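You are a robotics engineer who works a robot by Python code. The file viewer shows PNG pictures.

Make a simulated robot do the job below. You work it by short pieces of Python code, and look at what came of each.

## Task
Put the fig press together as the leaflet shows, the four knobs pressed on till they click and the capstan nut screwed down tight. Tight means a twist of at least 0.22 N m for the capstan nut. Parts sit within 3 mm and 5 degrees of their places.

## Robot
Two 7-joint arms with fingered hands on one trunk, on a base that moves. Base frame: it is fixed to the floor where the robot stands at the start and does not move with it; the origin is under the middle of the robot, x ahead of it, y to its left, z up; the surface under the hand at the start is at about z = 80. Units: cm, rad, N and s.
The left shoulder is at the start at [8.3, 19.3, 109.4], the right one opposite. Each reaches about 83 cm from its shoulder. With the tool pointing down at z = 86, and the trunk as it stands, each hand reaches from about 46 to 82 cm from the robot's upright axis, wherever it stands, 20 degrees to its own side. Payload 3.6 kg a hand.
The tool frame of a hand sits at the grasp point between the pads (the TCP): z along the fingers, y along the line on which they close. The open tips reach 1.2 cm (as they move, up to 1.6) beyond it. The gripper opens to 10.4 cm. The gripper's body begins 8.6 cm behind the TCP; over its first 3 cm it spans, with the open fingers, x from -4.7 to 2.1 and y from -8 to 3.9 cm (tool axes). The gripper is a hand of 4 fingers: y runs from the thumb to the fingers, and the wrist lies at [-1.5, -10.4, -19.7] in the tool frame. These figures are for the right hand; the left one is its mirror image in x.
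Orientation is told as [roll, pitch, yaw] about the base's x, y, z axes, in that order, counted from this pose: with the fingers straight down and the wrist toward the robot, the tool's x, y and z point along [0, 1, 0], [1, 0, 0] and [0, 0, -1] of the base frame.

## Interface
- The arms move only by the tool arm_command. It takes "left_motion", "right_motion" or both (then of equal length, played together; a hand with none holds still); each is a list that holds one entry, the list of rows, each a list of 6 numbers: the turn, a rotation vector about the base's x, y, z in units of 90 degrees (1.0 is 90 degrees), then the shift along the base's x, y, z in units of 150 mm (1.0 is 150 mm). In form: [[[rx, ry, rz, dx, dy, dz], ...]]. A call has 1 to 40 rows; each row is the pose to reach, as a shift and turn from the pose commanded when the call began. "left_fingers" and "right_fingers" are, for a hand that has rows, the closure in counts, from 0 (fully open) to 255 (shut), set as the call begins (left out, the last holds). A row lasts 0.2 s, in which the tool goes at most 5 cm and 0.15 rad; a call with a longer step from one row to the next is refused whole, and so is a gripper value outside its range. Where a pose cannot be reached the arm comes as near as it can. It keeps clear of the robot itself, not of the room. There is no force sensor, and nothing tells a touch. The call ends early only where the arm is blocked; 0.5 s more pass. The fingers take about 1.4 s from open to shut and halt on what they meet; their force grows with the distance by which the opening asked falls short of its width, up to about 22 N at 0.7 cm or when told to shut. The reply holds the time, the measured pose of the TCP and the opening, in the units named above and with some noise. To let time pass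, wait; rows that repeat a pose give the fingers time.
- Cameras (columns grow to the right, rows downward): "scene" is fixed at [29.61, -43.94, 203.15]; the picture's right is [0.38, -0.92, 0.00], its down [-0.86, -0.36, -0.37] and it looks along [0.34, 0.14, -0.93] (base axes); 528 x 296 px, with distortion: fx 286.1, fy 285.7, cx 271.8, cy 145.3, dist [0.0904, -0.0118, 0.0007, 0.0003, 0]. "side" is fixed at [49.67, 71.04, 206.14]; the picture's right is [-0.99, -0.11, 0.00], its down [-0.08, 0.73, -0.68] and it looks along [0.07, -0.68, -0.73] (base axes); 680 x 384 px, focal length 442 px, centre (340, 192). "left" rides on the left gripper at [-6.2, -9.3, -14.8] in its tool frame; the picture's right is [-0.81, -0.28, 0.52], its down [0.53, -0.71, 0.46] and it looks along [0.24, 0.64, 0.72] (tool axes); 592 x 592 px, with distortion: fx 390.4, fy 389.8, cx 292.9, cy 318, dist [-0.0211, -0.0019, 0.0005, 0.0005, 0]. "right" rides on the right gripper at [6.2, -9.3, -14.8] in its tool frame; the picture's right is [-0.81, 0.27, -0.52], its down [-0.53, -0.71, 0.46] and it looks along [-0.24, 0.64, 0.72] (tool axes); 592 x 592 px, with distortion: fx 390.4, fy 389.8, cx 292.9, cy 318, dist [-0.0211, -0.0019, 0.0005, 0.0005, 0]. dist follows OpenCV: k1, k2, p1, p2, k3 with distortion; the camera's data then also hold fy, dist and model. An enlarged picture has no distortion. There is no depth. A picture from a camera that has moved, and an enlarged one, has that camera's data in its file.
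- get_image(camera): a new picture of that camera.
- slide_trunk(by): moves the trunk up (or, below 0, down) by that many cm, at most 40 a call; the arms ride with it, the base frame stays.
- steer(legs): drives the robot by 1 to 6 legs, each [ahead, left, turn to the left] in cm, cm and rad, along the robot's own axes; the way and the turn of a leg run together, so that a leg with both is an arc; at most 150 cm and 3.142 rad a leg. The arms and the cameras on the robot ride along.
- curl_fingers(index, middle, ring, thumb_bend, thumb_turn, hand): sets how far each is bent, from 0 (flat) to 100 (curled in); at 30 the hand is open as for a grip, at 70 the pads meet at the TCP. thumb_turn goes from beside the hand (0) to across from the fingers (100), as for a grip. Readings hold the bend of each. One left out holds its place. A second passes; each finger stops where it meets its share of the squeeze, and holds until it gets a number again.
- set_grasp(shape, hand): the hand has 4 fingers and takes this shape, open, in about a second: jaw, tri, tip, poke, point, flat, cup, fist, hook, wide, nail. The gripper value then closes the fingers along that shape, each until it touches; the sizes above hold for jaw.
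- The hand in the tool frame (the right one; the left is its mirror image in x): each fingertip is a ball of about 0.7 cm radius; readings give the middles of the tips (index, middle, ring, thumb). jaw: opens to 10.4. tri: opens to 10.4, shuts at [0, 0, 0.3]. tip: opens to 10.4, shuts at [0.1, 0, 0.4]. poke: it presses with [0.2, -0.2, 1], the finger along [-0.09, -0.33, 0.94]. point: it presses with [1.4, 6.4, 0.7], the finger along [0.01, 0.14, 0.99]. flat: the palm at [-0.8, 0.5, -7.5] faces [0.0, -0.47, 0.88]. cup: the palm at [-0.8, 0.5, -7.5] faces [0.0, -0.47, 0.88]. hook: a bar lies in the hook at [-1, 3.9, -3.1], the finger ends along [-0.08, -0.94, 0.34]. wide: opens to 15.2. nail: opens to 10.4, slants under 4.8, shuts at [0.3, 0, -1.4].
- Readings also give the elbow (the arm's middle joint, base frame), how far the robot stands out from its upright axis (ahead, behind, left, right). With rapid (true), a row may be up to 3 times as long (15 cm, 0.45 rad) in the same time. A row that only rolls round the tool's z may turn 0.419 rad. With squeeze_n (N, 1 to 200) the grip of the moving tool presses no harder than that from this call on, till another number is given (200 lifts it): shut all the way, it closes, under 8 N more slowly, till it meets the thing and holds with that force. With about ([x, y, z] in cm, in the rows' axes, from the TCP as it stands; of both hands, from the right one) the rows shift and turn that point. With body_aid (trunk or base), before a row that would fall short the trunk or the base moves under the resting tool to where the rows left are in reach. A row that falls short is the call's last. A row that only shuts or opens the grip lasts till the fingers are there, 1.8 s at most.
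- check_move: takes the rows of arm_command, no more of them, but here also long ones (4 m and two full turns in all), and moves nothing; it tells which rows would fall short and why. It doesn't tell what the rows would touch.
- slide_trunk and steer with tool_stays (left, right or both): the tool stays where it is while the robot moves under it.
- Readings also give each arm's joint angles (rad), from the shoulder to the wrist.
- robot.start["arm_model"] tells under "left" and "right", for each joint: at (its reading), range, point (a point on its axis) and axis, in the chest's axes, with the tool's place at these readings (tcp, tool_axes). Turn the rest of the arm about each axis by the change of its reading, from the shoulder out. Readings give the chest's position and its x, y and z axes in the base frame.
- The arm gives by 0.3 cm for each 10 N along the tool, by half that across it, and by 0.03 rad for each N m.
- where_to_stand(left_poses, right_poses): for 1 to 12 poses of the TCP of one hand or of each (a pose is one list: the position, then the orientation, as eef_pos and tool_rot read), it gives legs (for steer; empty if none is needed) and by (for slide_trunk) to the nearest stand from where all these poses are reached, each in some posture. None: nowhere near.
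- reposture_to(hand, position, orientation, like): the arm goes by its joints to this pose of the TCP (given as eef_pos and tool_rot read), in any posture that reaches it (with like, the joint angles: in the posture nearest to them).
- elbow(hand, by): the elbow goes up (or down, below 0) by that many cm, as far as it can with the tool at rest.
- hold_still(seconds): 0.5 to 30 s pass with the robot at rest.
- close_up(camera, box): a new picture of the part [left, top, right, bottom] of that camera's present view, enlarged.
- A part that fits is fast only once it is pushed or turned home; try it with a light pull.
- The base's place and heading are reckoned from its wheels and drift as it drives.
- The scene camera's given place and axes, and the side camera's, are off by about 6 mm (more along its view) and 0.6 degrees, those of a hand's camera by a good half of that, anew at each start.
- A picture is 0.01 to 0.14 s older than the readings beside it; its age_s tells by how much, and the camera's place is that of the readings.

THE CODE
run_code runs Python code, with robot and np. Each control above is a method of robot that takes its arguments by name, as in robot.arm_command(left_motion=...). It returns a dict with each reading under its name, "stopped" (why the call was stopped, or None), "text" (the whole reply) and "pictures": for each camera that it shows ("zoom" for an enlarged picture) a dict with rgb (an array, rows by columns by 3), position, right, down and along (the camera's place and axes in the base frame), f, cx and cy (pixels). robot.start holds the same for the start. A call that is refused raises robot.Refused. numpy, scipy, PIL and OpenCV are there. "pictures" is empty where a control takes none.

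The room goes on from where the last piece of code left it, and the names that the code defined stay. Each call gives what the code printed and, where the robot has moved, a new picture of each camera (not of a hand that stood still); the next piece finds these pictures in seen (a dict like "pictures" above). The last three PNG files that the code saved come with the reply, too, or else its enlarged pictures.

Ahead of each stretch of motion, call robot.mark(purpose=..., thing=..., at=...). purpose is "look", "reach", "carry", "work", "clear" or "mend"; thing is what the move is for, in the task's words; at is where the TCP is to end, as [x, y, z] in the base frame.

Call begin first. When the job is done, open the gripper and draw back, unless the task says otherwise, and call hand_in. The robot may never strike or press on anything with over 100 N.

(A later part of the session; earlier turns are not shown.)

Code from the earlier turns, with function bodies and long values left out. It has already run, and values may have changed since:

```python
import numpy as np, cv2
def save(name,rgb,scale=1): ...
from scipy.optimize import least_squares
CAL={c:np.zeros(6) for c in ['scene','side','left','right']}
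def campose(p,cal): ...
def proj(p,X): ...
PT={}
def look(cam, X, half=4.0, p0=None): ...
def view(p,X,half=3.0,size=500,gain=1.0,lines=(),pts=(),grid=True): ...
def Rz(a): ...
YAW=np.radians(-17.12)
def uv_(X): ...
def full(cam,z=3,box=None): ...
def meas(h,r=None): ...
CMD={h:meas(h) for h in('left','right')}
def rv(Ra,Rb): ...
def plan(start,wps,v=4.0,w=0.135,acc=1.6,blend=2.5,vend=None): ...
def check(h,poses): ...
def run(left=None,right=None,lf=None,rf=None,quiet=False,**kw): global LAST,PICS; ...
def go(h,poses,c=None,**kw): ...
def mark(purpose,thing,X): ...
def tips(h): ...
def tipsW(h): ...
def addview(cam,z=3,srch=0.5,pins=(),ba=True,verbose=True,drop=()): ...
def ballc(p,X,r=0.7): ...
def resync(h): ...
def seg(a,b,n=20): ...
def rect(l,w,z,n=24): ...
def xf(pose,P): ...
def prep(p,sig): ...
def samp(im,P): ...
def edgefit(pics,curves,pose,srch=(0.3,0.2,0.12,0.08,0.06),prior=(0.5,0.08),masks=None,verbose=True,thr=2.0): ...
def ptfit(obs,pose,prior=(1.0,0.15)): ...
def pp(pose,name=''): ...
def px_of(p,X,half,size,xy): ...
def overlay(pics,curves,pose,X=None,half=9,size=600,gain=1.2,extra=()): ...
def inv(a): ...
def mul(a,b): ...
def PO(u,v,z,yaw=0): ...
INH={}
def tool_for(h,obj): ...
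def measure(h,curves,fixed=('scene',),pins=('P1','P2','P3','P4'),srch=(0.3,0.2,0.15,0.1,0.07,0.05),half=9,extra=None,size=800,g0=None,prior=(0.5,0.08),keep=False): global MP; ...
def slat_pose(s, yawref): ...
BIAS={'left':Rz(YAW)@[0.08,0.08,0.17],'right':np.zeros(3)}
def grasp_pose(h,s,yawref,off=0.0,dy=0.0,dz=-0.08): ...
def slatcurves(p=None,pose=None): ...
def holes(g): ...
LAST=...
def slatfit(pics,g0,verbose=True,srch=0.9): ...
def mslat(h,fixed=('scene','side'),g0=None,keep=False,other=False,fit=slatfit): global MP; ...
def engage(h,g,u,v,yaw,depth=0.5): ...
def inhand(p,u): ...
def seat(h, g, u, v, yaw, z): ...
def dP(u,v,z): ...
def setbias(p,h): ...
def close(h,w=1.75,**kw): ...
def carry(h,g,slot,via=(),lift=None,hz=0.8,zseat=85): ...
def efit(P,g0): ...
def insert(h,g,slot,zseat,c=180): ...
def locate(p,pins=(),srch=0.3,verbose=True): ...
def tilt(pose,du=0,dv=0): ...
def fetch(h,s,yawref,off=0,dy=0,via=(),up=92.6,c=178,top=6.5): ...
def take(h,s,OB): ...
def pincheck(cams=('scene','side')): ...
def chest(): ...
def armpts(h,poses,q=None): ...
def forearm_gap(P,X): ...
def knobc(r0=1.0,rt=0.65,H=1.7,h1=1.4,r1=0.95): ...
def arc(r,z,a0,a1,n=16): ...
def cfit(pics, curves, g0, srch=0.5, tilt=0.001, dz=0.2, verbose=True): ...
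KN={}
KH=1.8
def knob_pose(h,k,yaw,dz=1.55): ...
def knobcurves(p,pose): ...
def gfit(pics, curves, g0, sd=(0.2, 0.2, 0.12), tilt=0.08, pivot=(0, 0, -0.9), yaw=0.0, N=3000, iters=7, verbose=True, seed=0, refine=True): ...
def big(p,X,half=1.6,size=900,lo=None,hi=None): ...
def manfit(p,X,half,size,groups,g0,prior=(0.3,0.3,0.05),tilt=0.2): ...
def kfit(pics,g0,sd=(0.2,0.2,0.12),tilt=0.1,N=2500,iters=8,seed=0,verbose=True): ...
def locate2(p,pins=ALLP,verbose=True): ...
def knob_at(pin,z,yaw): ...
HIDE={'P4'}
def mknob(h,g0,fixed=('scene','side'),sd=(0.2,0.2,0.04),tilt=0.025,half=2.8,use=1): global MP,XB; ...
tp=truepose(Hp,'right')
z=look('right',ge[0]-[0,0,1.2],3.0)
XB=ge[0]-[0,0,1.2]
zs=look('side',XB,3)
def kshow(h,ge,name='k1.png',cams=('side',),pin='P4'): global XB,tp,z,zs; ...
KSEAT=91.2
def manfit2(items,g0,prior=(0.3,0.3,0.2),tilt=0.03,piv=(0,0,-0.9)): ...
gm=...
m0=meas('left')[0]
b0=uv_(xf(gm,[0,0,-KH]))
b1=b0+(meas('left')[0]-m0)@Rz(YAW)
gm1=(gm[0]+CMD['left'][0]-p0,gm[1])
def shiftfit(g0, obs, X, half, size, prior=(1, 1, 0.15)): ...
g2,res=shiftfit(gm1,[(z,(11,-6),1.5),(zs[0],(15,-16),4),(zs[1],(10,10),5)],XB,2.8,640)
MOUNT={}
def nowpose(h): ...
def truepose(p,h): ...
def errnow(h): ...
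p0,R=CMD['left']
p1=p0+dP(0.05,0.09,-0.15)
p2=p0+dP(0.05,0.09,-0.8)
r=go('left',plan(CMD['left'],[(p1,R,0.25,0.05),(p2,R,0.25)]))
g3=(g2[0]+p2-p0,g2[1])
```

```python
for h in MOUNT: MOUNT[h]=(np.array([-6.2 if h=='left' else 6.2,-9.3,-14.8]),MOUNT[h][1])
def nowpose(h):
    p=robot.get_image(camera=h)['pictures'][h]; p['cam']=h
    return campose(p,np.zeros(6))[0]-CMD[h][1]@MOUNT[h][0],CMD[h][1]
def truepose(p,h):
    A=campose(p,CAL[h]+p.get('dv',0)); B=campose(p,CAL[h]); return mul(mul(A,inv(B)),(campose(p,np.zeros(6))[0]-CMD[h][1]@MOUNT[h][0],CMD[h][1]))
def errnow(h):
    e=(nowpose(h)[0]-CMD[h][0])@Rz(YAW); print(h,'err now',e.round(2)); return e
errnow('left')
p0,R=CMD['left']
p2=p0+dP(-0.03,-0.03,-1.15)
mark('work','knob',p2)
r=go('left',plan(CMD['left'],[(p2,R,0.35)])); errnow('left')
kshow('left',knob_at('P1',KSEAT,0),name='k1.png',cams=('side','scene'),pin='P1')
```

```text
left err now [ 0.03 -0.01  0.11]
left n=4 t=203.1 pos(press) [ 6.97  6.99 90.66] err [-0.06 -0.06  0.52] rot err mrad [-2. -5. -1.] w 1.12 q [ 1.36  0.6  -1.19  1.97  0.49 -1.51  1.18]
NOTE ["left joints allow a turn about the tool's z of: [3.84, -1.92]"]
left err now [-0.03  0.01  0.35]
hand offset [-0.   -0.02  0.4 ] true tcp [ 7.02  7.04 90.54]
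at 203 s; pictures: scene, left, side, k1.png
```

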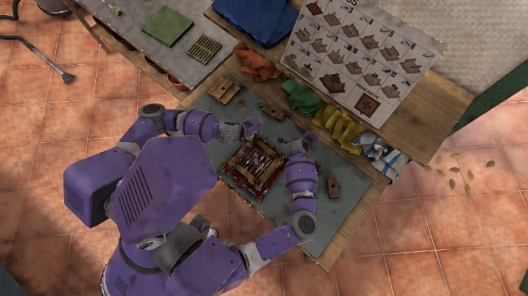

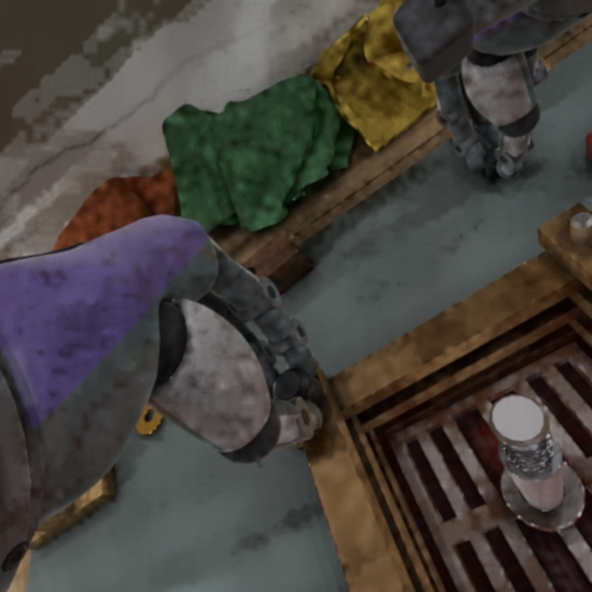

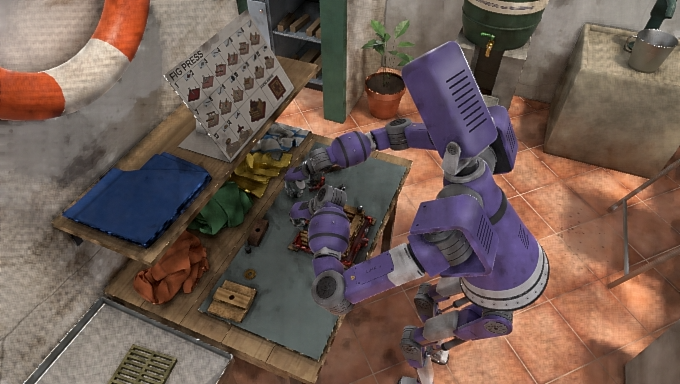

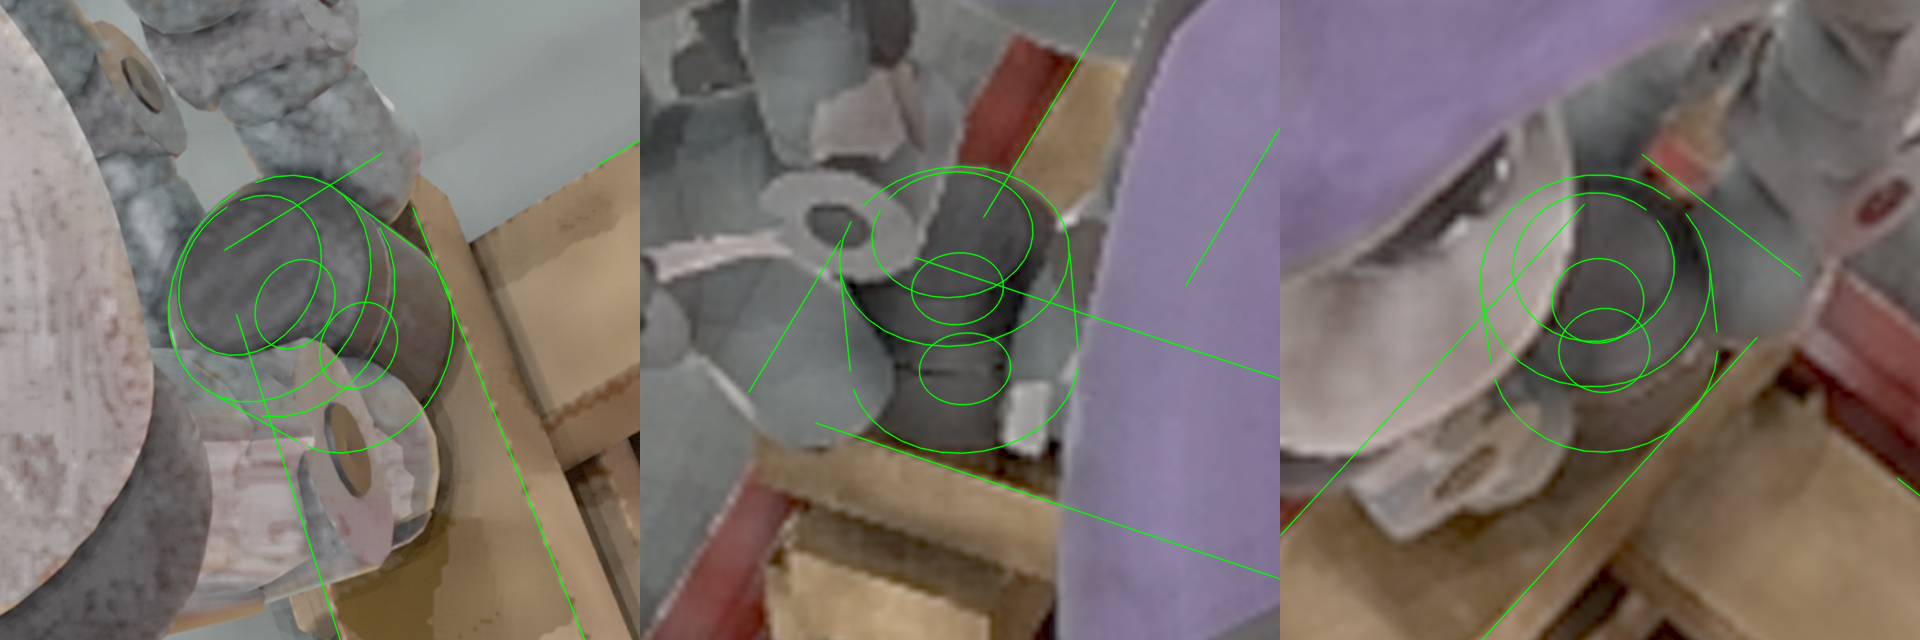

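```python
p0,R=CMD['left']
p2=p0+dP(0,0,1.35)
mark('work','knob',p2)
r=go('left',plan(CMD['left'],[(p2,R,0.35)]),c=255,squeeze_n=4); errnow('left'); print(r['left_fingertips'])
kshow('left',knob_at('P1',KSEAT,0),name='k1.png',cams=('side','scene'),pin='P1')
# the knob in the right hand, still on the mat
Hr=full('right'); locate2(Hr); tpr=truepose(Hr,'right'); print(uv_(tpr[0]))
zr=look('right',KN['k3'][0],3); zr['dv']=Hr.get('dv',0); XR=KN['k3'][0]-[0,0,0.9]
save('k2.png',view(zr,XR,2.4,900,1.8,grid=False,lines=[xf(KN['k3'],c) for c in knobcurves(zr,KN['k3'])]))
```

```text
left n=4 t=204.4 pos(press) [ 7.15  7.05 91.87] err [ 0.12 -0.01  0.38] rot err mrad [-2. -5.  1.] w 1.31 q [ 1.38  0.6  -1.17  1.98  0.51 -1.54  1.18]
NOTE ["left joints allow a turn about the tool's z of: [3.84, -1.92]"]
left err now [ 0.11 -0.    0.27]
[[-0.81, 0.82, 0.26], [0.87, 0.85, 0.38], [2.42, -0.4, -6.42], [0.07, -1.53, 0.15]]
hand offset [ 0.09 -0.07  0.21] true tcp [ 7.12  6.99 91.7 ]
cage edges 0/0 dv [0. 0. 0.] [0. 0. 0.]
[ 20.388 -10.927  82.87 ]
at 204 s; pictures: scene, left, side, k1.png, k2.png
```

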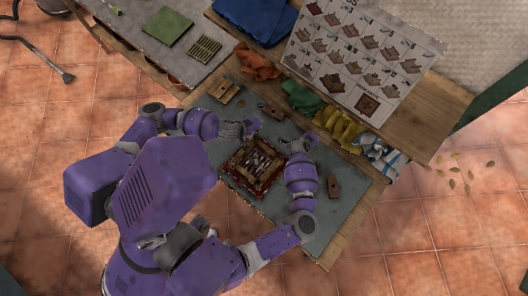

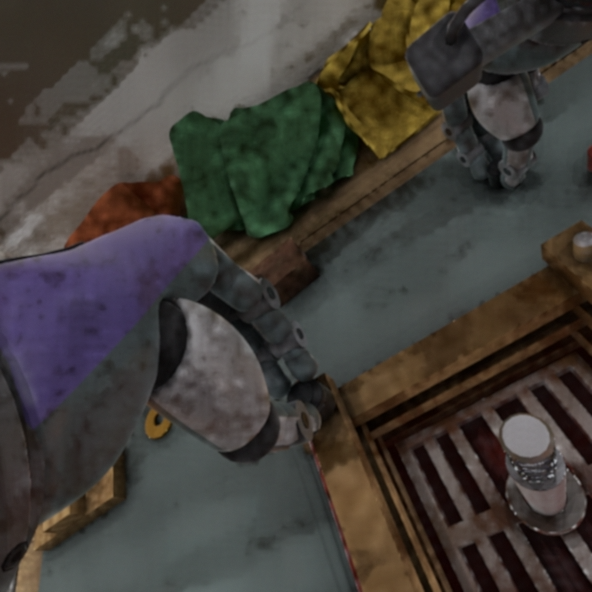

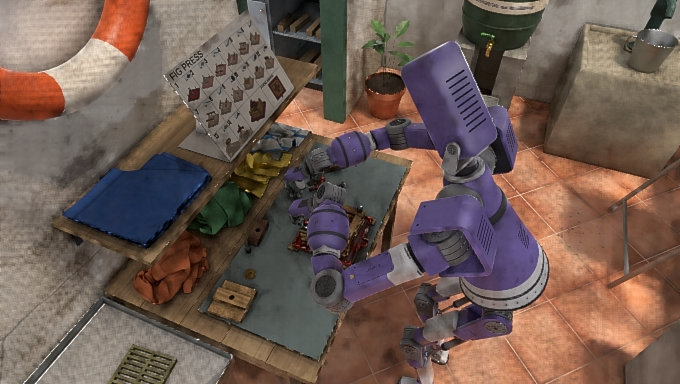

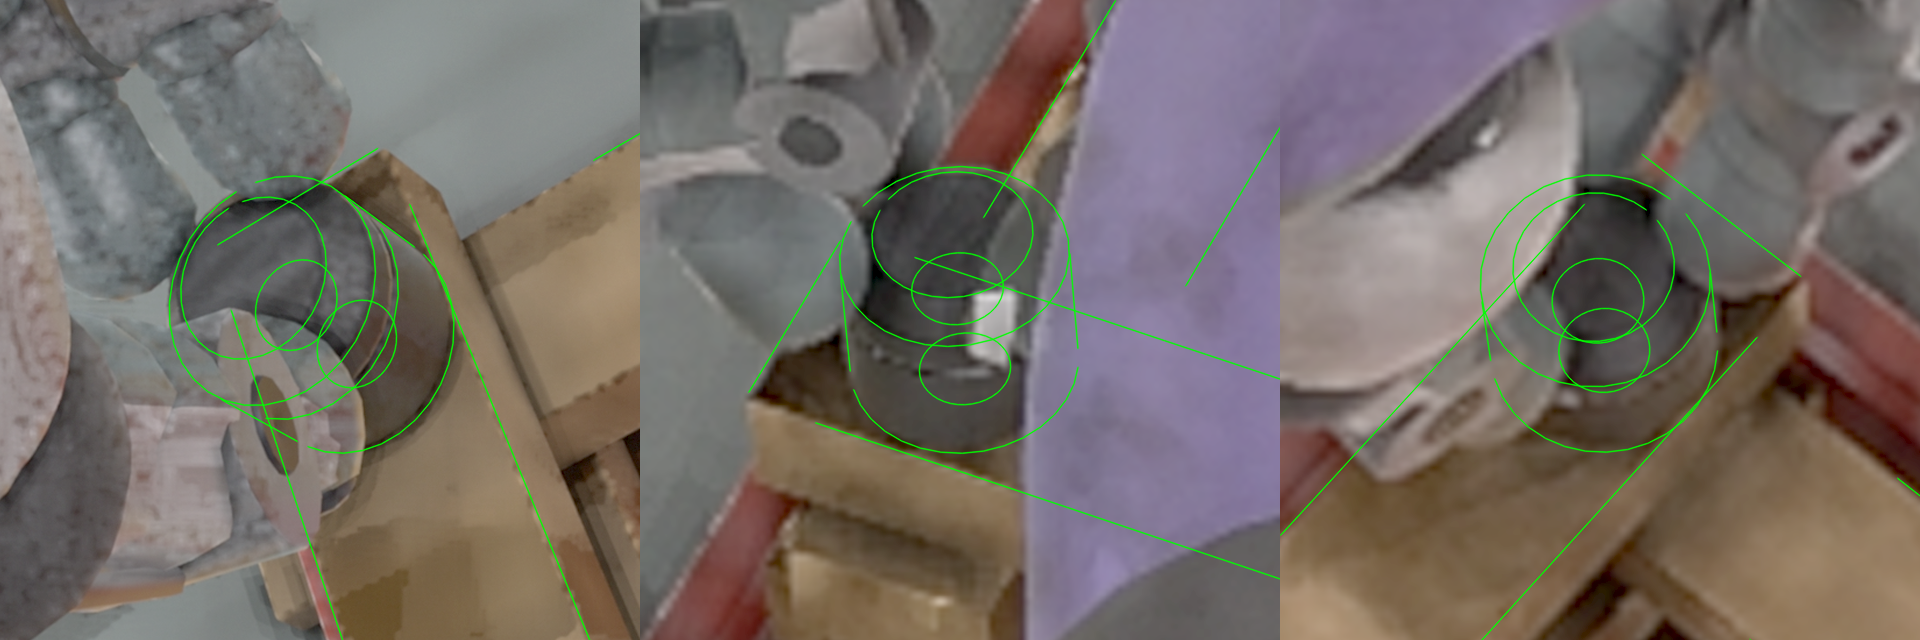

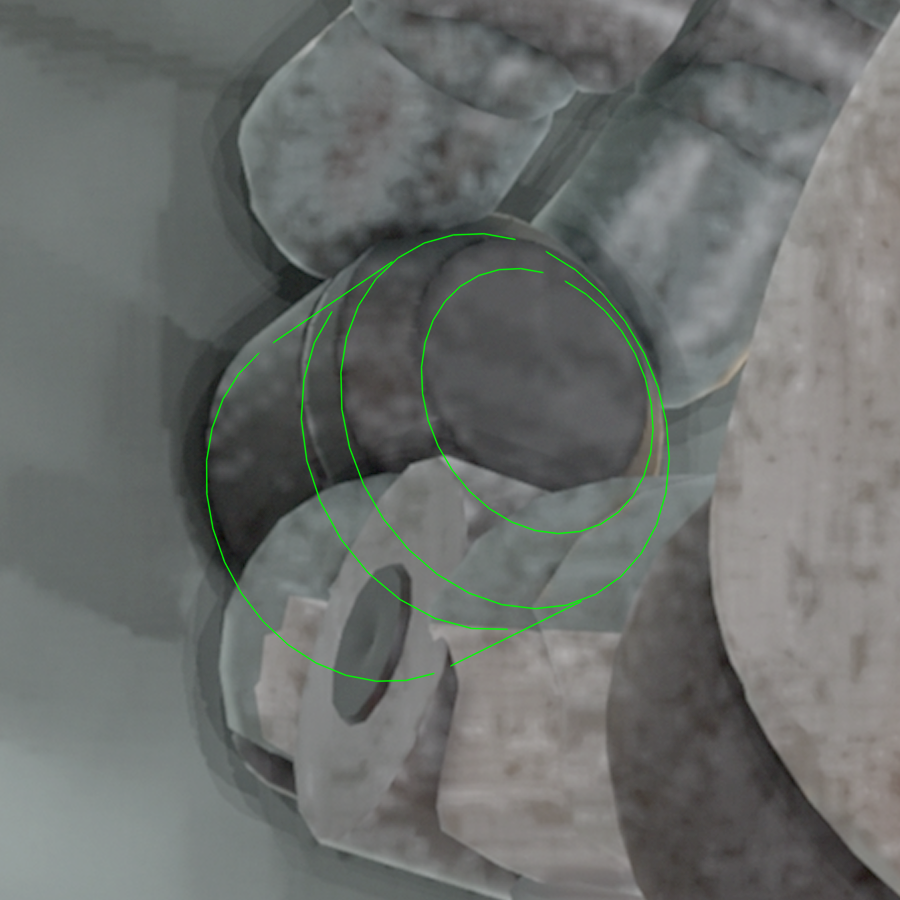

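```python
gr,res=shiftfit(KN['k3'],[(zr,(-2,-25),2)],XR,2.4,900,prior=(1,1,0.01)); gr=(gr[0],Rz(YAW)); pp(gr)
INH['right']=mul(inv(tpr),gr); print(INH['right'][0].round(2))
BIAS['right']=dP(0.05,0.03,-0.15); BIAS['left']=dP(0.05,0.0,0.17)
T=tool_for('right',knob_at('P2',92.75,0)); T=(T[0]-BIAS['right'],T[1])
p0,R=CMD['right']
Pr=plan(CMD['right'],[(p0+dP(-0.5,0,7),R,2.5,3),(T[0]+dP(5,-1,2.5),T[1],3,3),(T[0]+dP(0,0,1.2),T[1],2.5,1.0),(T[0],T[1],1)],acc=1.6)
Xk,Rk=knob_pose('left','k2',0,dz=1.6)
p0,R=CMD['left']
Pl=plan(CMD['left'],[(p0+dP(0,0,3.2),R,2.5,1.5),(Xk+dP(-3,-1,10),Rk,4,3),(Xk+dP(0,0,4.5),Rk,3,1.5),(Xk,Rk,1.5)],acc=2.0)
print(len(Pl),len(Pr),check('left',Pl)[:30],check('right',Pr)[:30])
mark('carry','knob',T[0])
r=run(left=Pl,right=Pr,lf=176,squeeze_n=200)
HIDE.add('P2'); errnow('right'); errnow('left')
ge=mul((CMD['right'][0]+BIAS['right'],CMD['right'][1]),INH['right'])
kshow('right',ge,cams=('side','scene'),pin='P2'); ge2=mul(tp,INH['right']); pp(ge); pp(ge2)
save('k2.png',view(z,XB,2.4,1000,1.8,grid=False))
```

```text
pos [ 20.39  -11.043  83.007] yaw -0.00 up-axis lean deg (u,v) [0. 0.]
[-0.12  0.   -0.14]
12 10 every row is in reach
left fin every row is in reach
right fi
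left n=12 t=207.2 pos(press) [23.77 18.21 82.79] err [0.   0.11 0.22] rot err mrad [-1. -4. -0.] w 3.45 q [ 1.43  0.46 -1.12  1.04  0.69 -0.91  0.64]
right n=12 t=207.2 pos(press) [ 7.08 -7.05 92.55] err [ 0.14 -0.14 -0.21] rot err mrad [ 0. -2.  5.] w 1.16 q [ 1.51  0.63 -1.31  1.99  0.59 -1.5   1.26]
NOTE ["left joints allow a turn about the tool's z of: [0.698, -1.047]", "right joints allow a turn about the tool's z of: [1.92, -3.84]"]
right err now [ 0.13 -0.06 -0.3 ]
left err now [-0.01  0.07  0.2 ]
hand offset [ 0.16 -0.03 -0.24] true tcp [ 7.1  -6.94 92.53]
 pos [ 6.99  -6.992 92.75 ] yaw 0.00 up-axis lean deg (u,v) [ 0. -0.]
 pos [ 7.098 -7.055 92.663] yaw -0.06 up-axis lean deg (u,v) [-0.06  0.07]
at 207 s; pictures: scene, right, left, side, k1.png, k2.png
```

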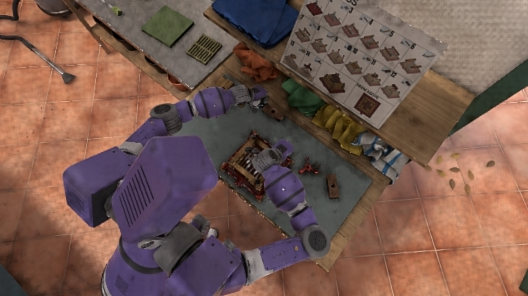

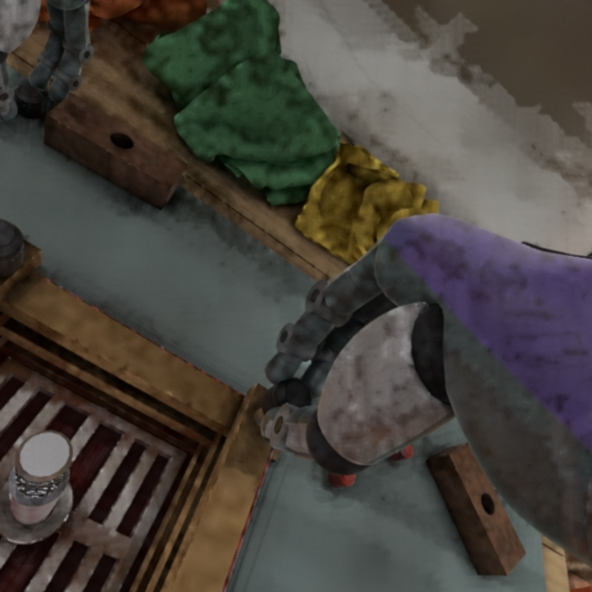

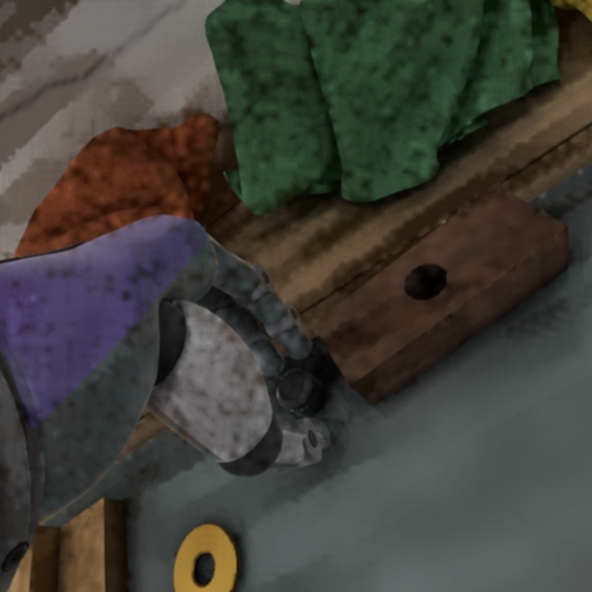

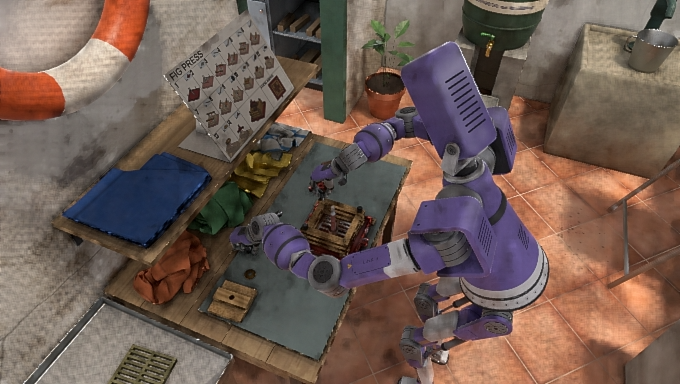

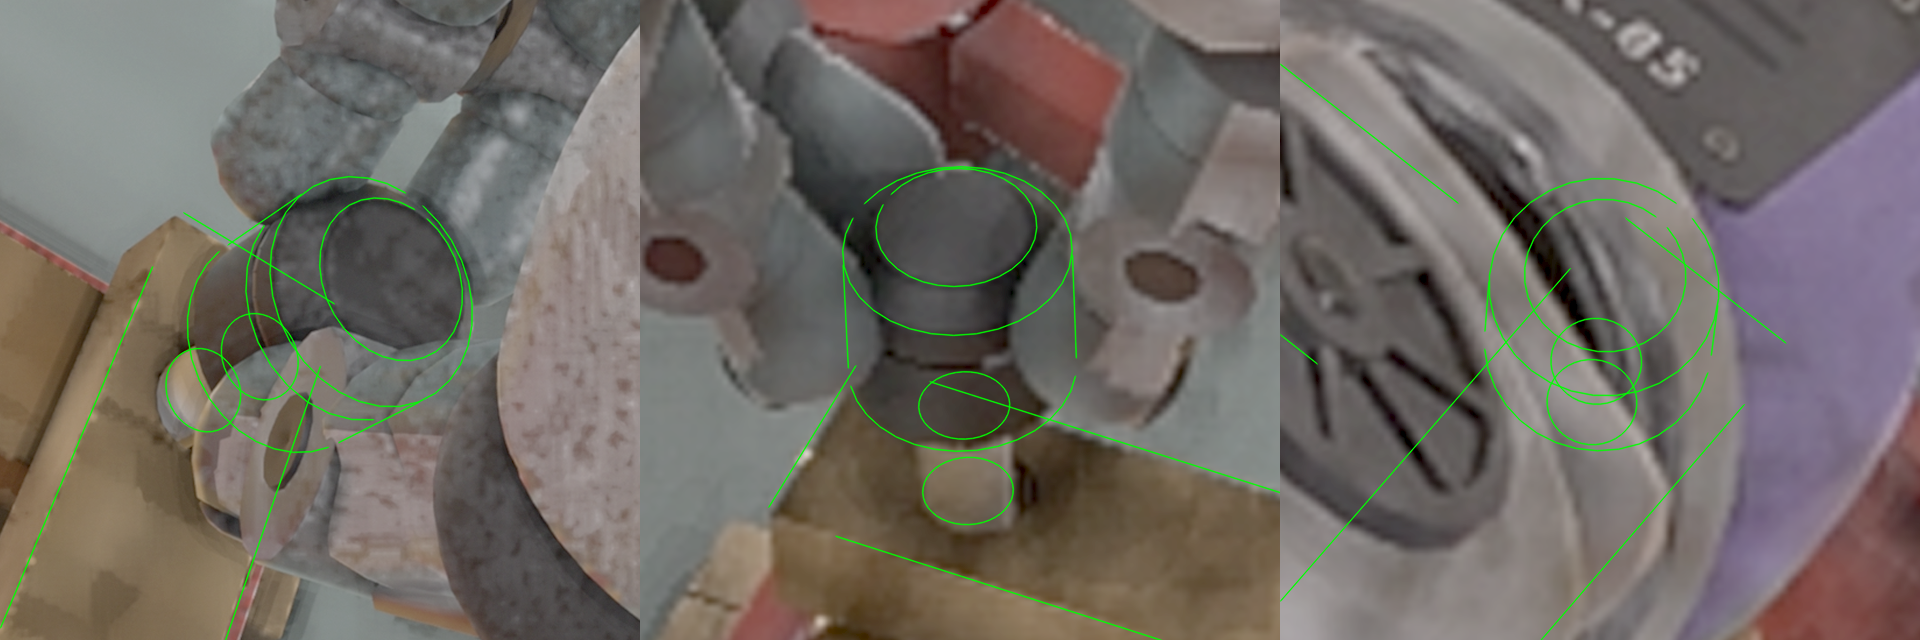

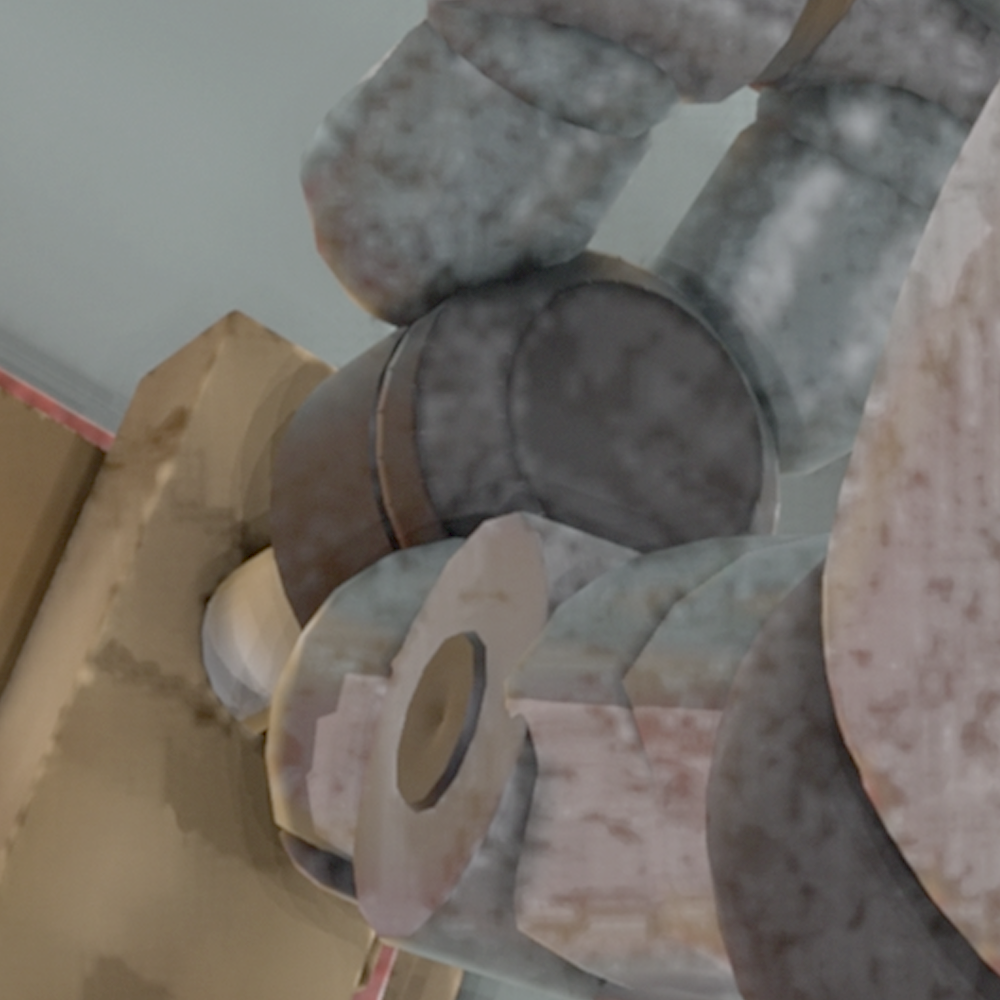

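```python
e0=errnow('right')
p0,R=CMD['right']
p1=p0+dP(0,0.02,-0.95)
mark('carry','knob',p1)
r=run(right=plan(CMD['right'],[(p1,R,0.3)]),left=[CMD['left']],lf=255)
e1=errnow('right'); print(r['right_fingertips'],r['left_fingertips'])
kshow('right',knob_at('P2',91.8,0),name='k1.png',cams=('side',),pin='P2')
Hl=full('left'); locate2(Hl); tpl=truepose(Hl,'left'); print(uv_(tpl[0]))
zl=look('left',KN['k2'][0],3); zl['dv']=Hl.get('dv',0); XL=KN['k2'][0]-[0,0,0.9]
save('k2.png',view(zl,XL,2.4,900,1.8,grid=False,lines=[xf(KN['k2'],c) for c in knobcurves(zl,KN['k2'])]))
```

```text
right err now [ 0.13 -0.06 -0.3 ]
left n=4 t=208.5 pos(press) [23.88 18.22 82.84] err [0.1  0.12 0.27] rot err mrad [-1. -6. -0.] w 1.24 q [ 1.43  0.47 -1.12  1.04  0.69 -0.91  0.64]
right n=4 t=208.5 pos(press) [ 6.95 -6.9  91.65] err [ 0.01 -0.01 -0.16] rot err mrad [ 0. -2.  5.] w 1.16 q [ 1.5   0.62 -1.32  1.98  0.57 -1.48  1.27]
NOTE ["left joints allow a turn about the tool's z of: [0.698, -1.047]", "right joints allow a turn about the tool's z of: [1.92, -3.84]"]
right err now [ 0.09  0.02 -0.15]
[[0.99, 0.98, 0.36], [-0.89, 1.28, 0.3], [-2.53, -0.37, -6.46], [0.08, -1.4, 0.31]] [[-0.95, 1.28, 0.53], [0.91, 1.1, 0.38], [2.5, -0.7, -5.56], [0.06, -1.85, 0.47]]
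hand offset [ 0.12  0.09 -0.13] true tcp [ 7.06 -6.8  91.68]
landmarks {'blk1': 0.2, 'wash': 0.2} dv [ 0.01 -0.02  0.04] [0.6 0.2 1.3]
[23.722 18.073 82.708]
at 208 s; pictures: scene, right, left, side, k1.png, k2.png
```

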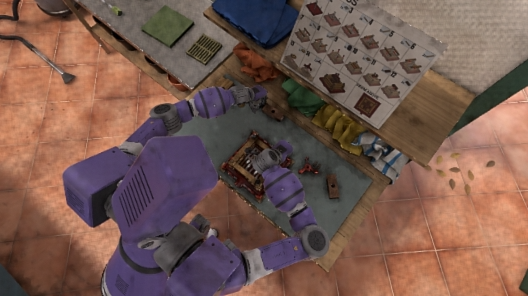

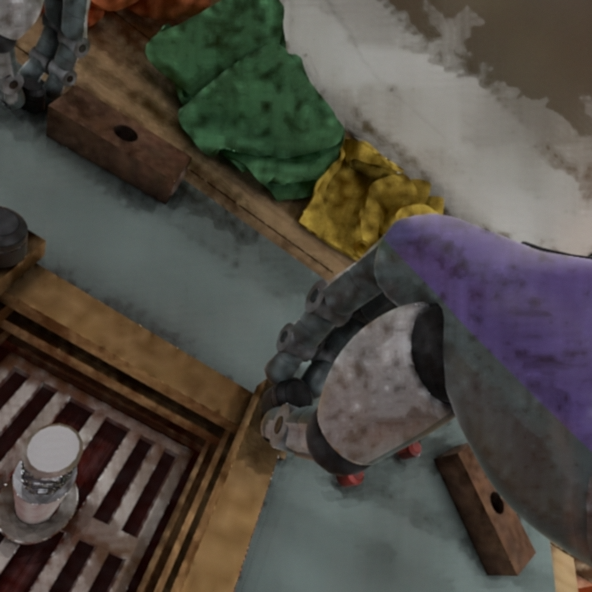

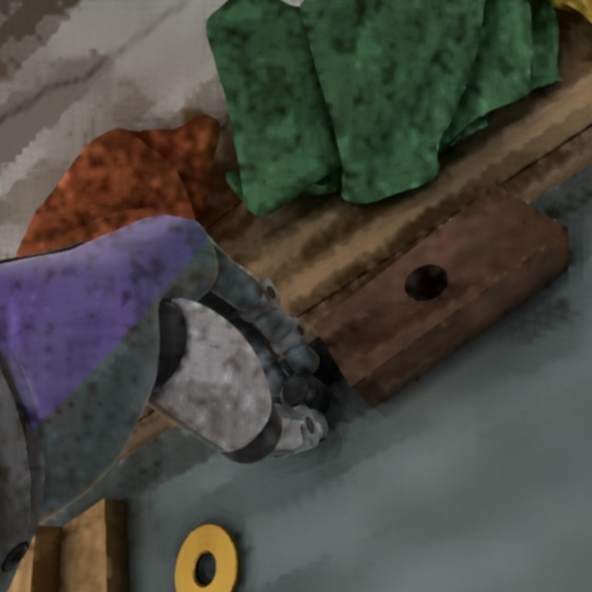

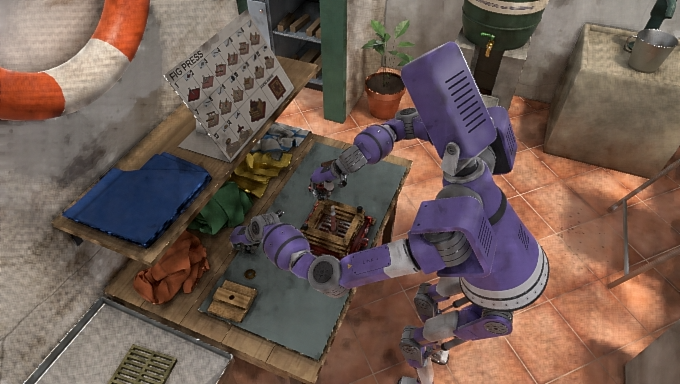

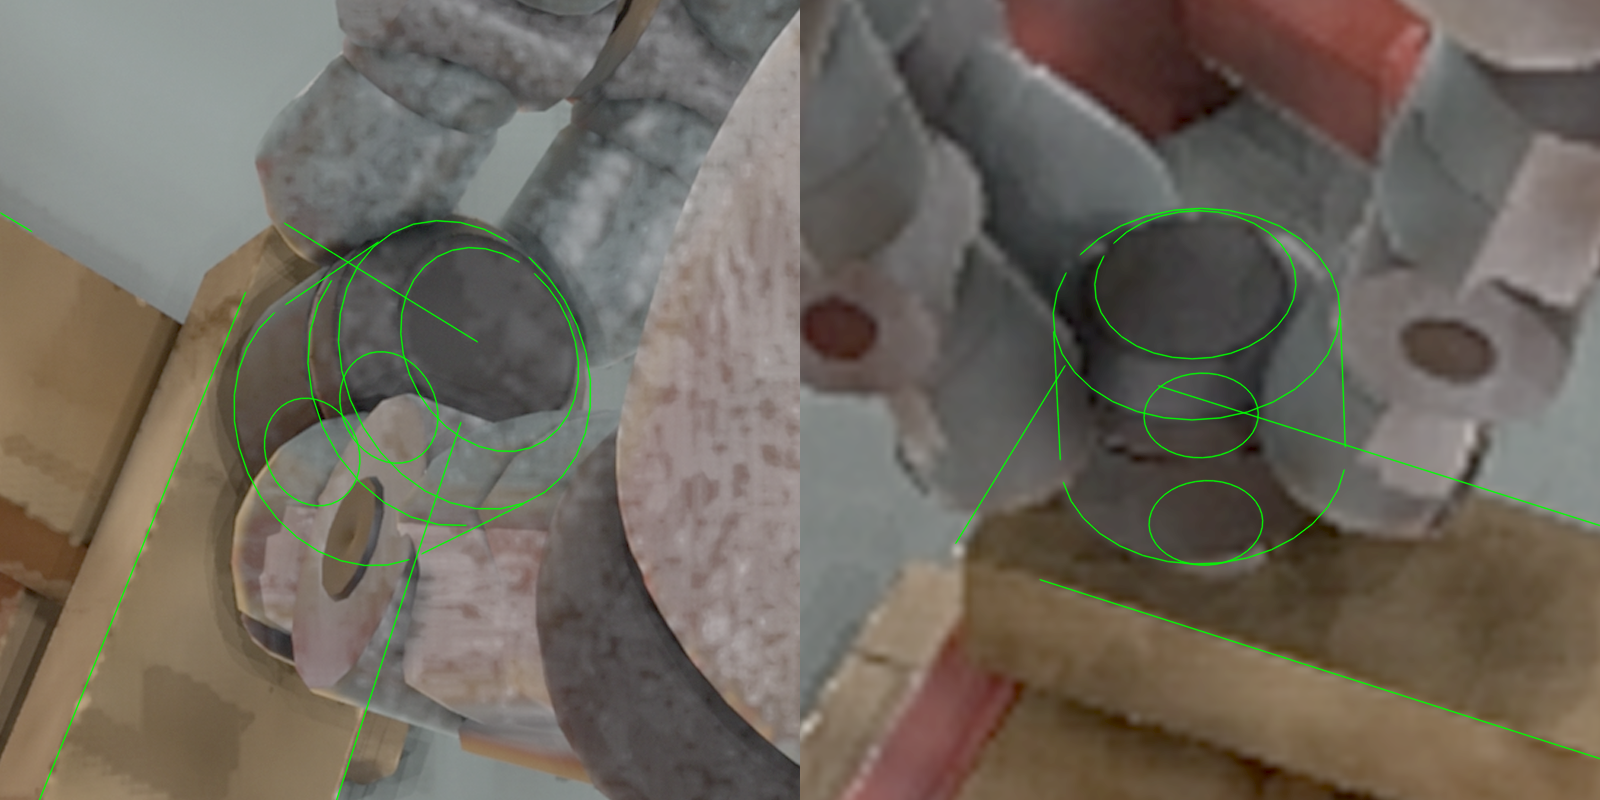

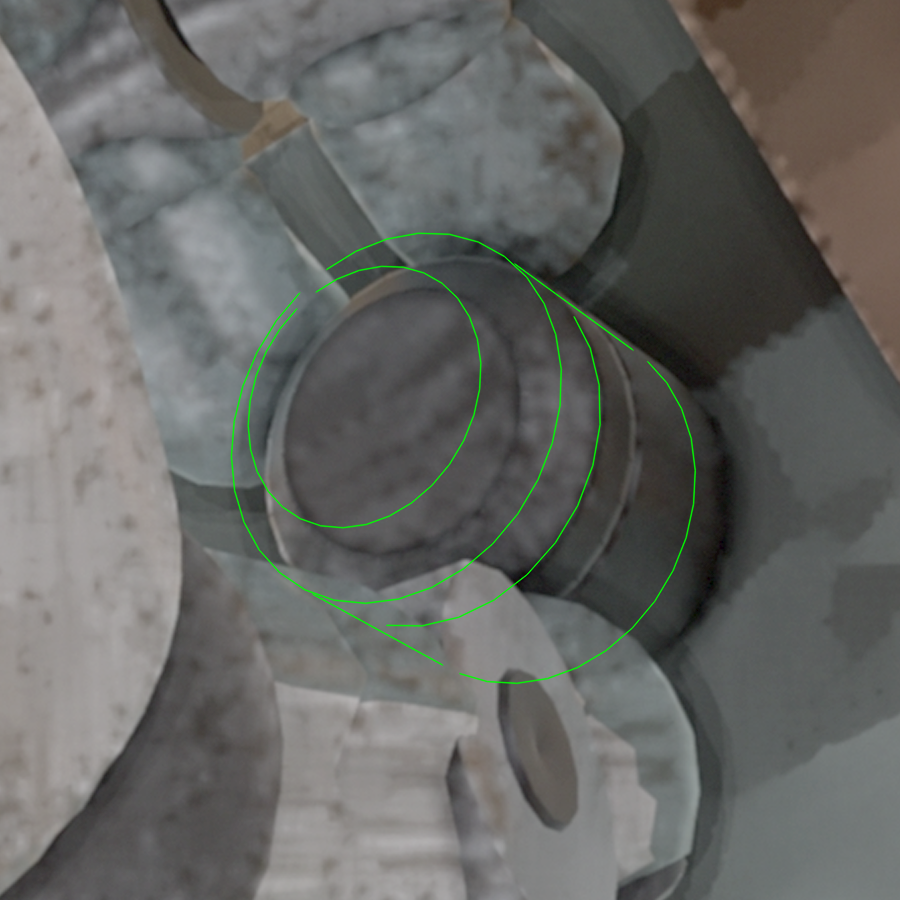

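```python
p0,R=CMD['right']
p2=p0+dP(-0.05,-0.06,-1.25)
mark('work','knob',p2)
r=go('right',plan(CMD['right'],[(p2,R,0.35)])); e=errnow('right')
kshow('right',knob_at('P2',KSEAT,0),name='k1.png',cams=('side',),pin='P2')
print(r['left_fingertips'],r['left_width'])
```

```text
right n=4 t=210.0 pos(press) [ 6.86 -6.83 90.99] err [-0.03  0.11  0.43] rot err mrad [ 3. -4.  1.] w 1.1 q [ 1.48  0.62 -1.32  1.97  0.55 -1.47  1.27]
NOTE ["right joints allow a turn about the tool's z of: [1.92, -3.84]"]
right err now [0.04 0.08 0.37]
hand offset [0.11 0.1  0.39] true tcp [ 7.   -6.84 90.96]
[[-0.9, 1.1, 0.37], [0.93, 0.99, 0.27], [2.5, -0.59, -6.48], [0.23, -1.59, 0.32]] 1.0
at 210 s; pictures: scene, right, side, k1.png
```

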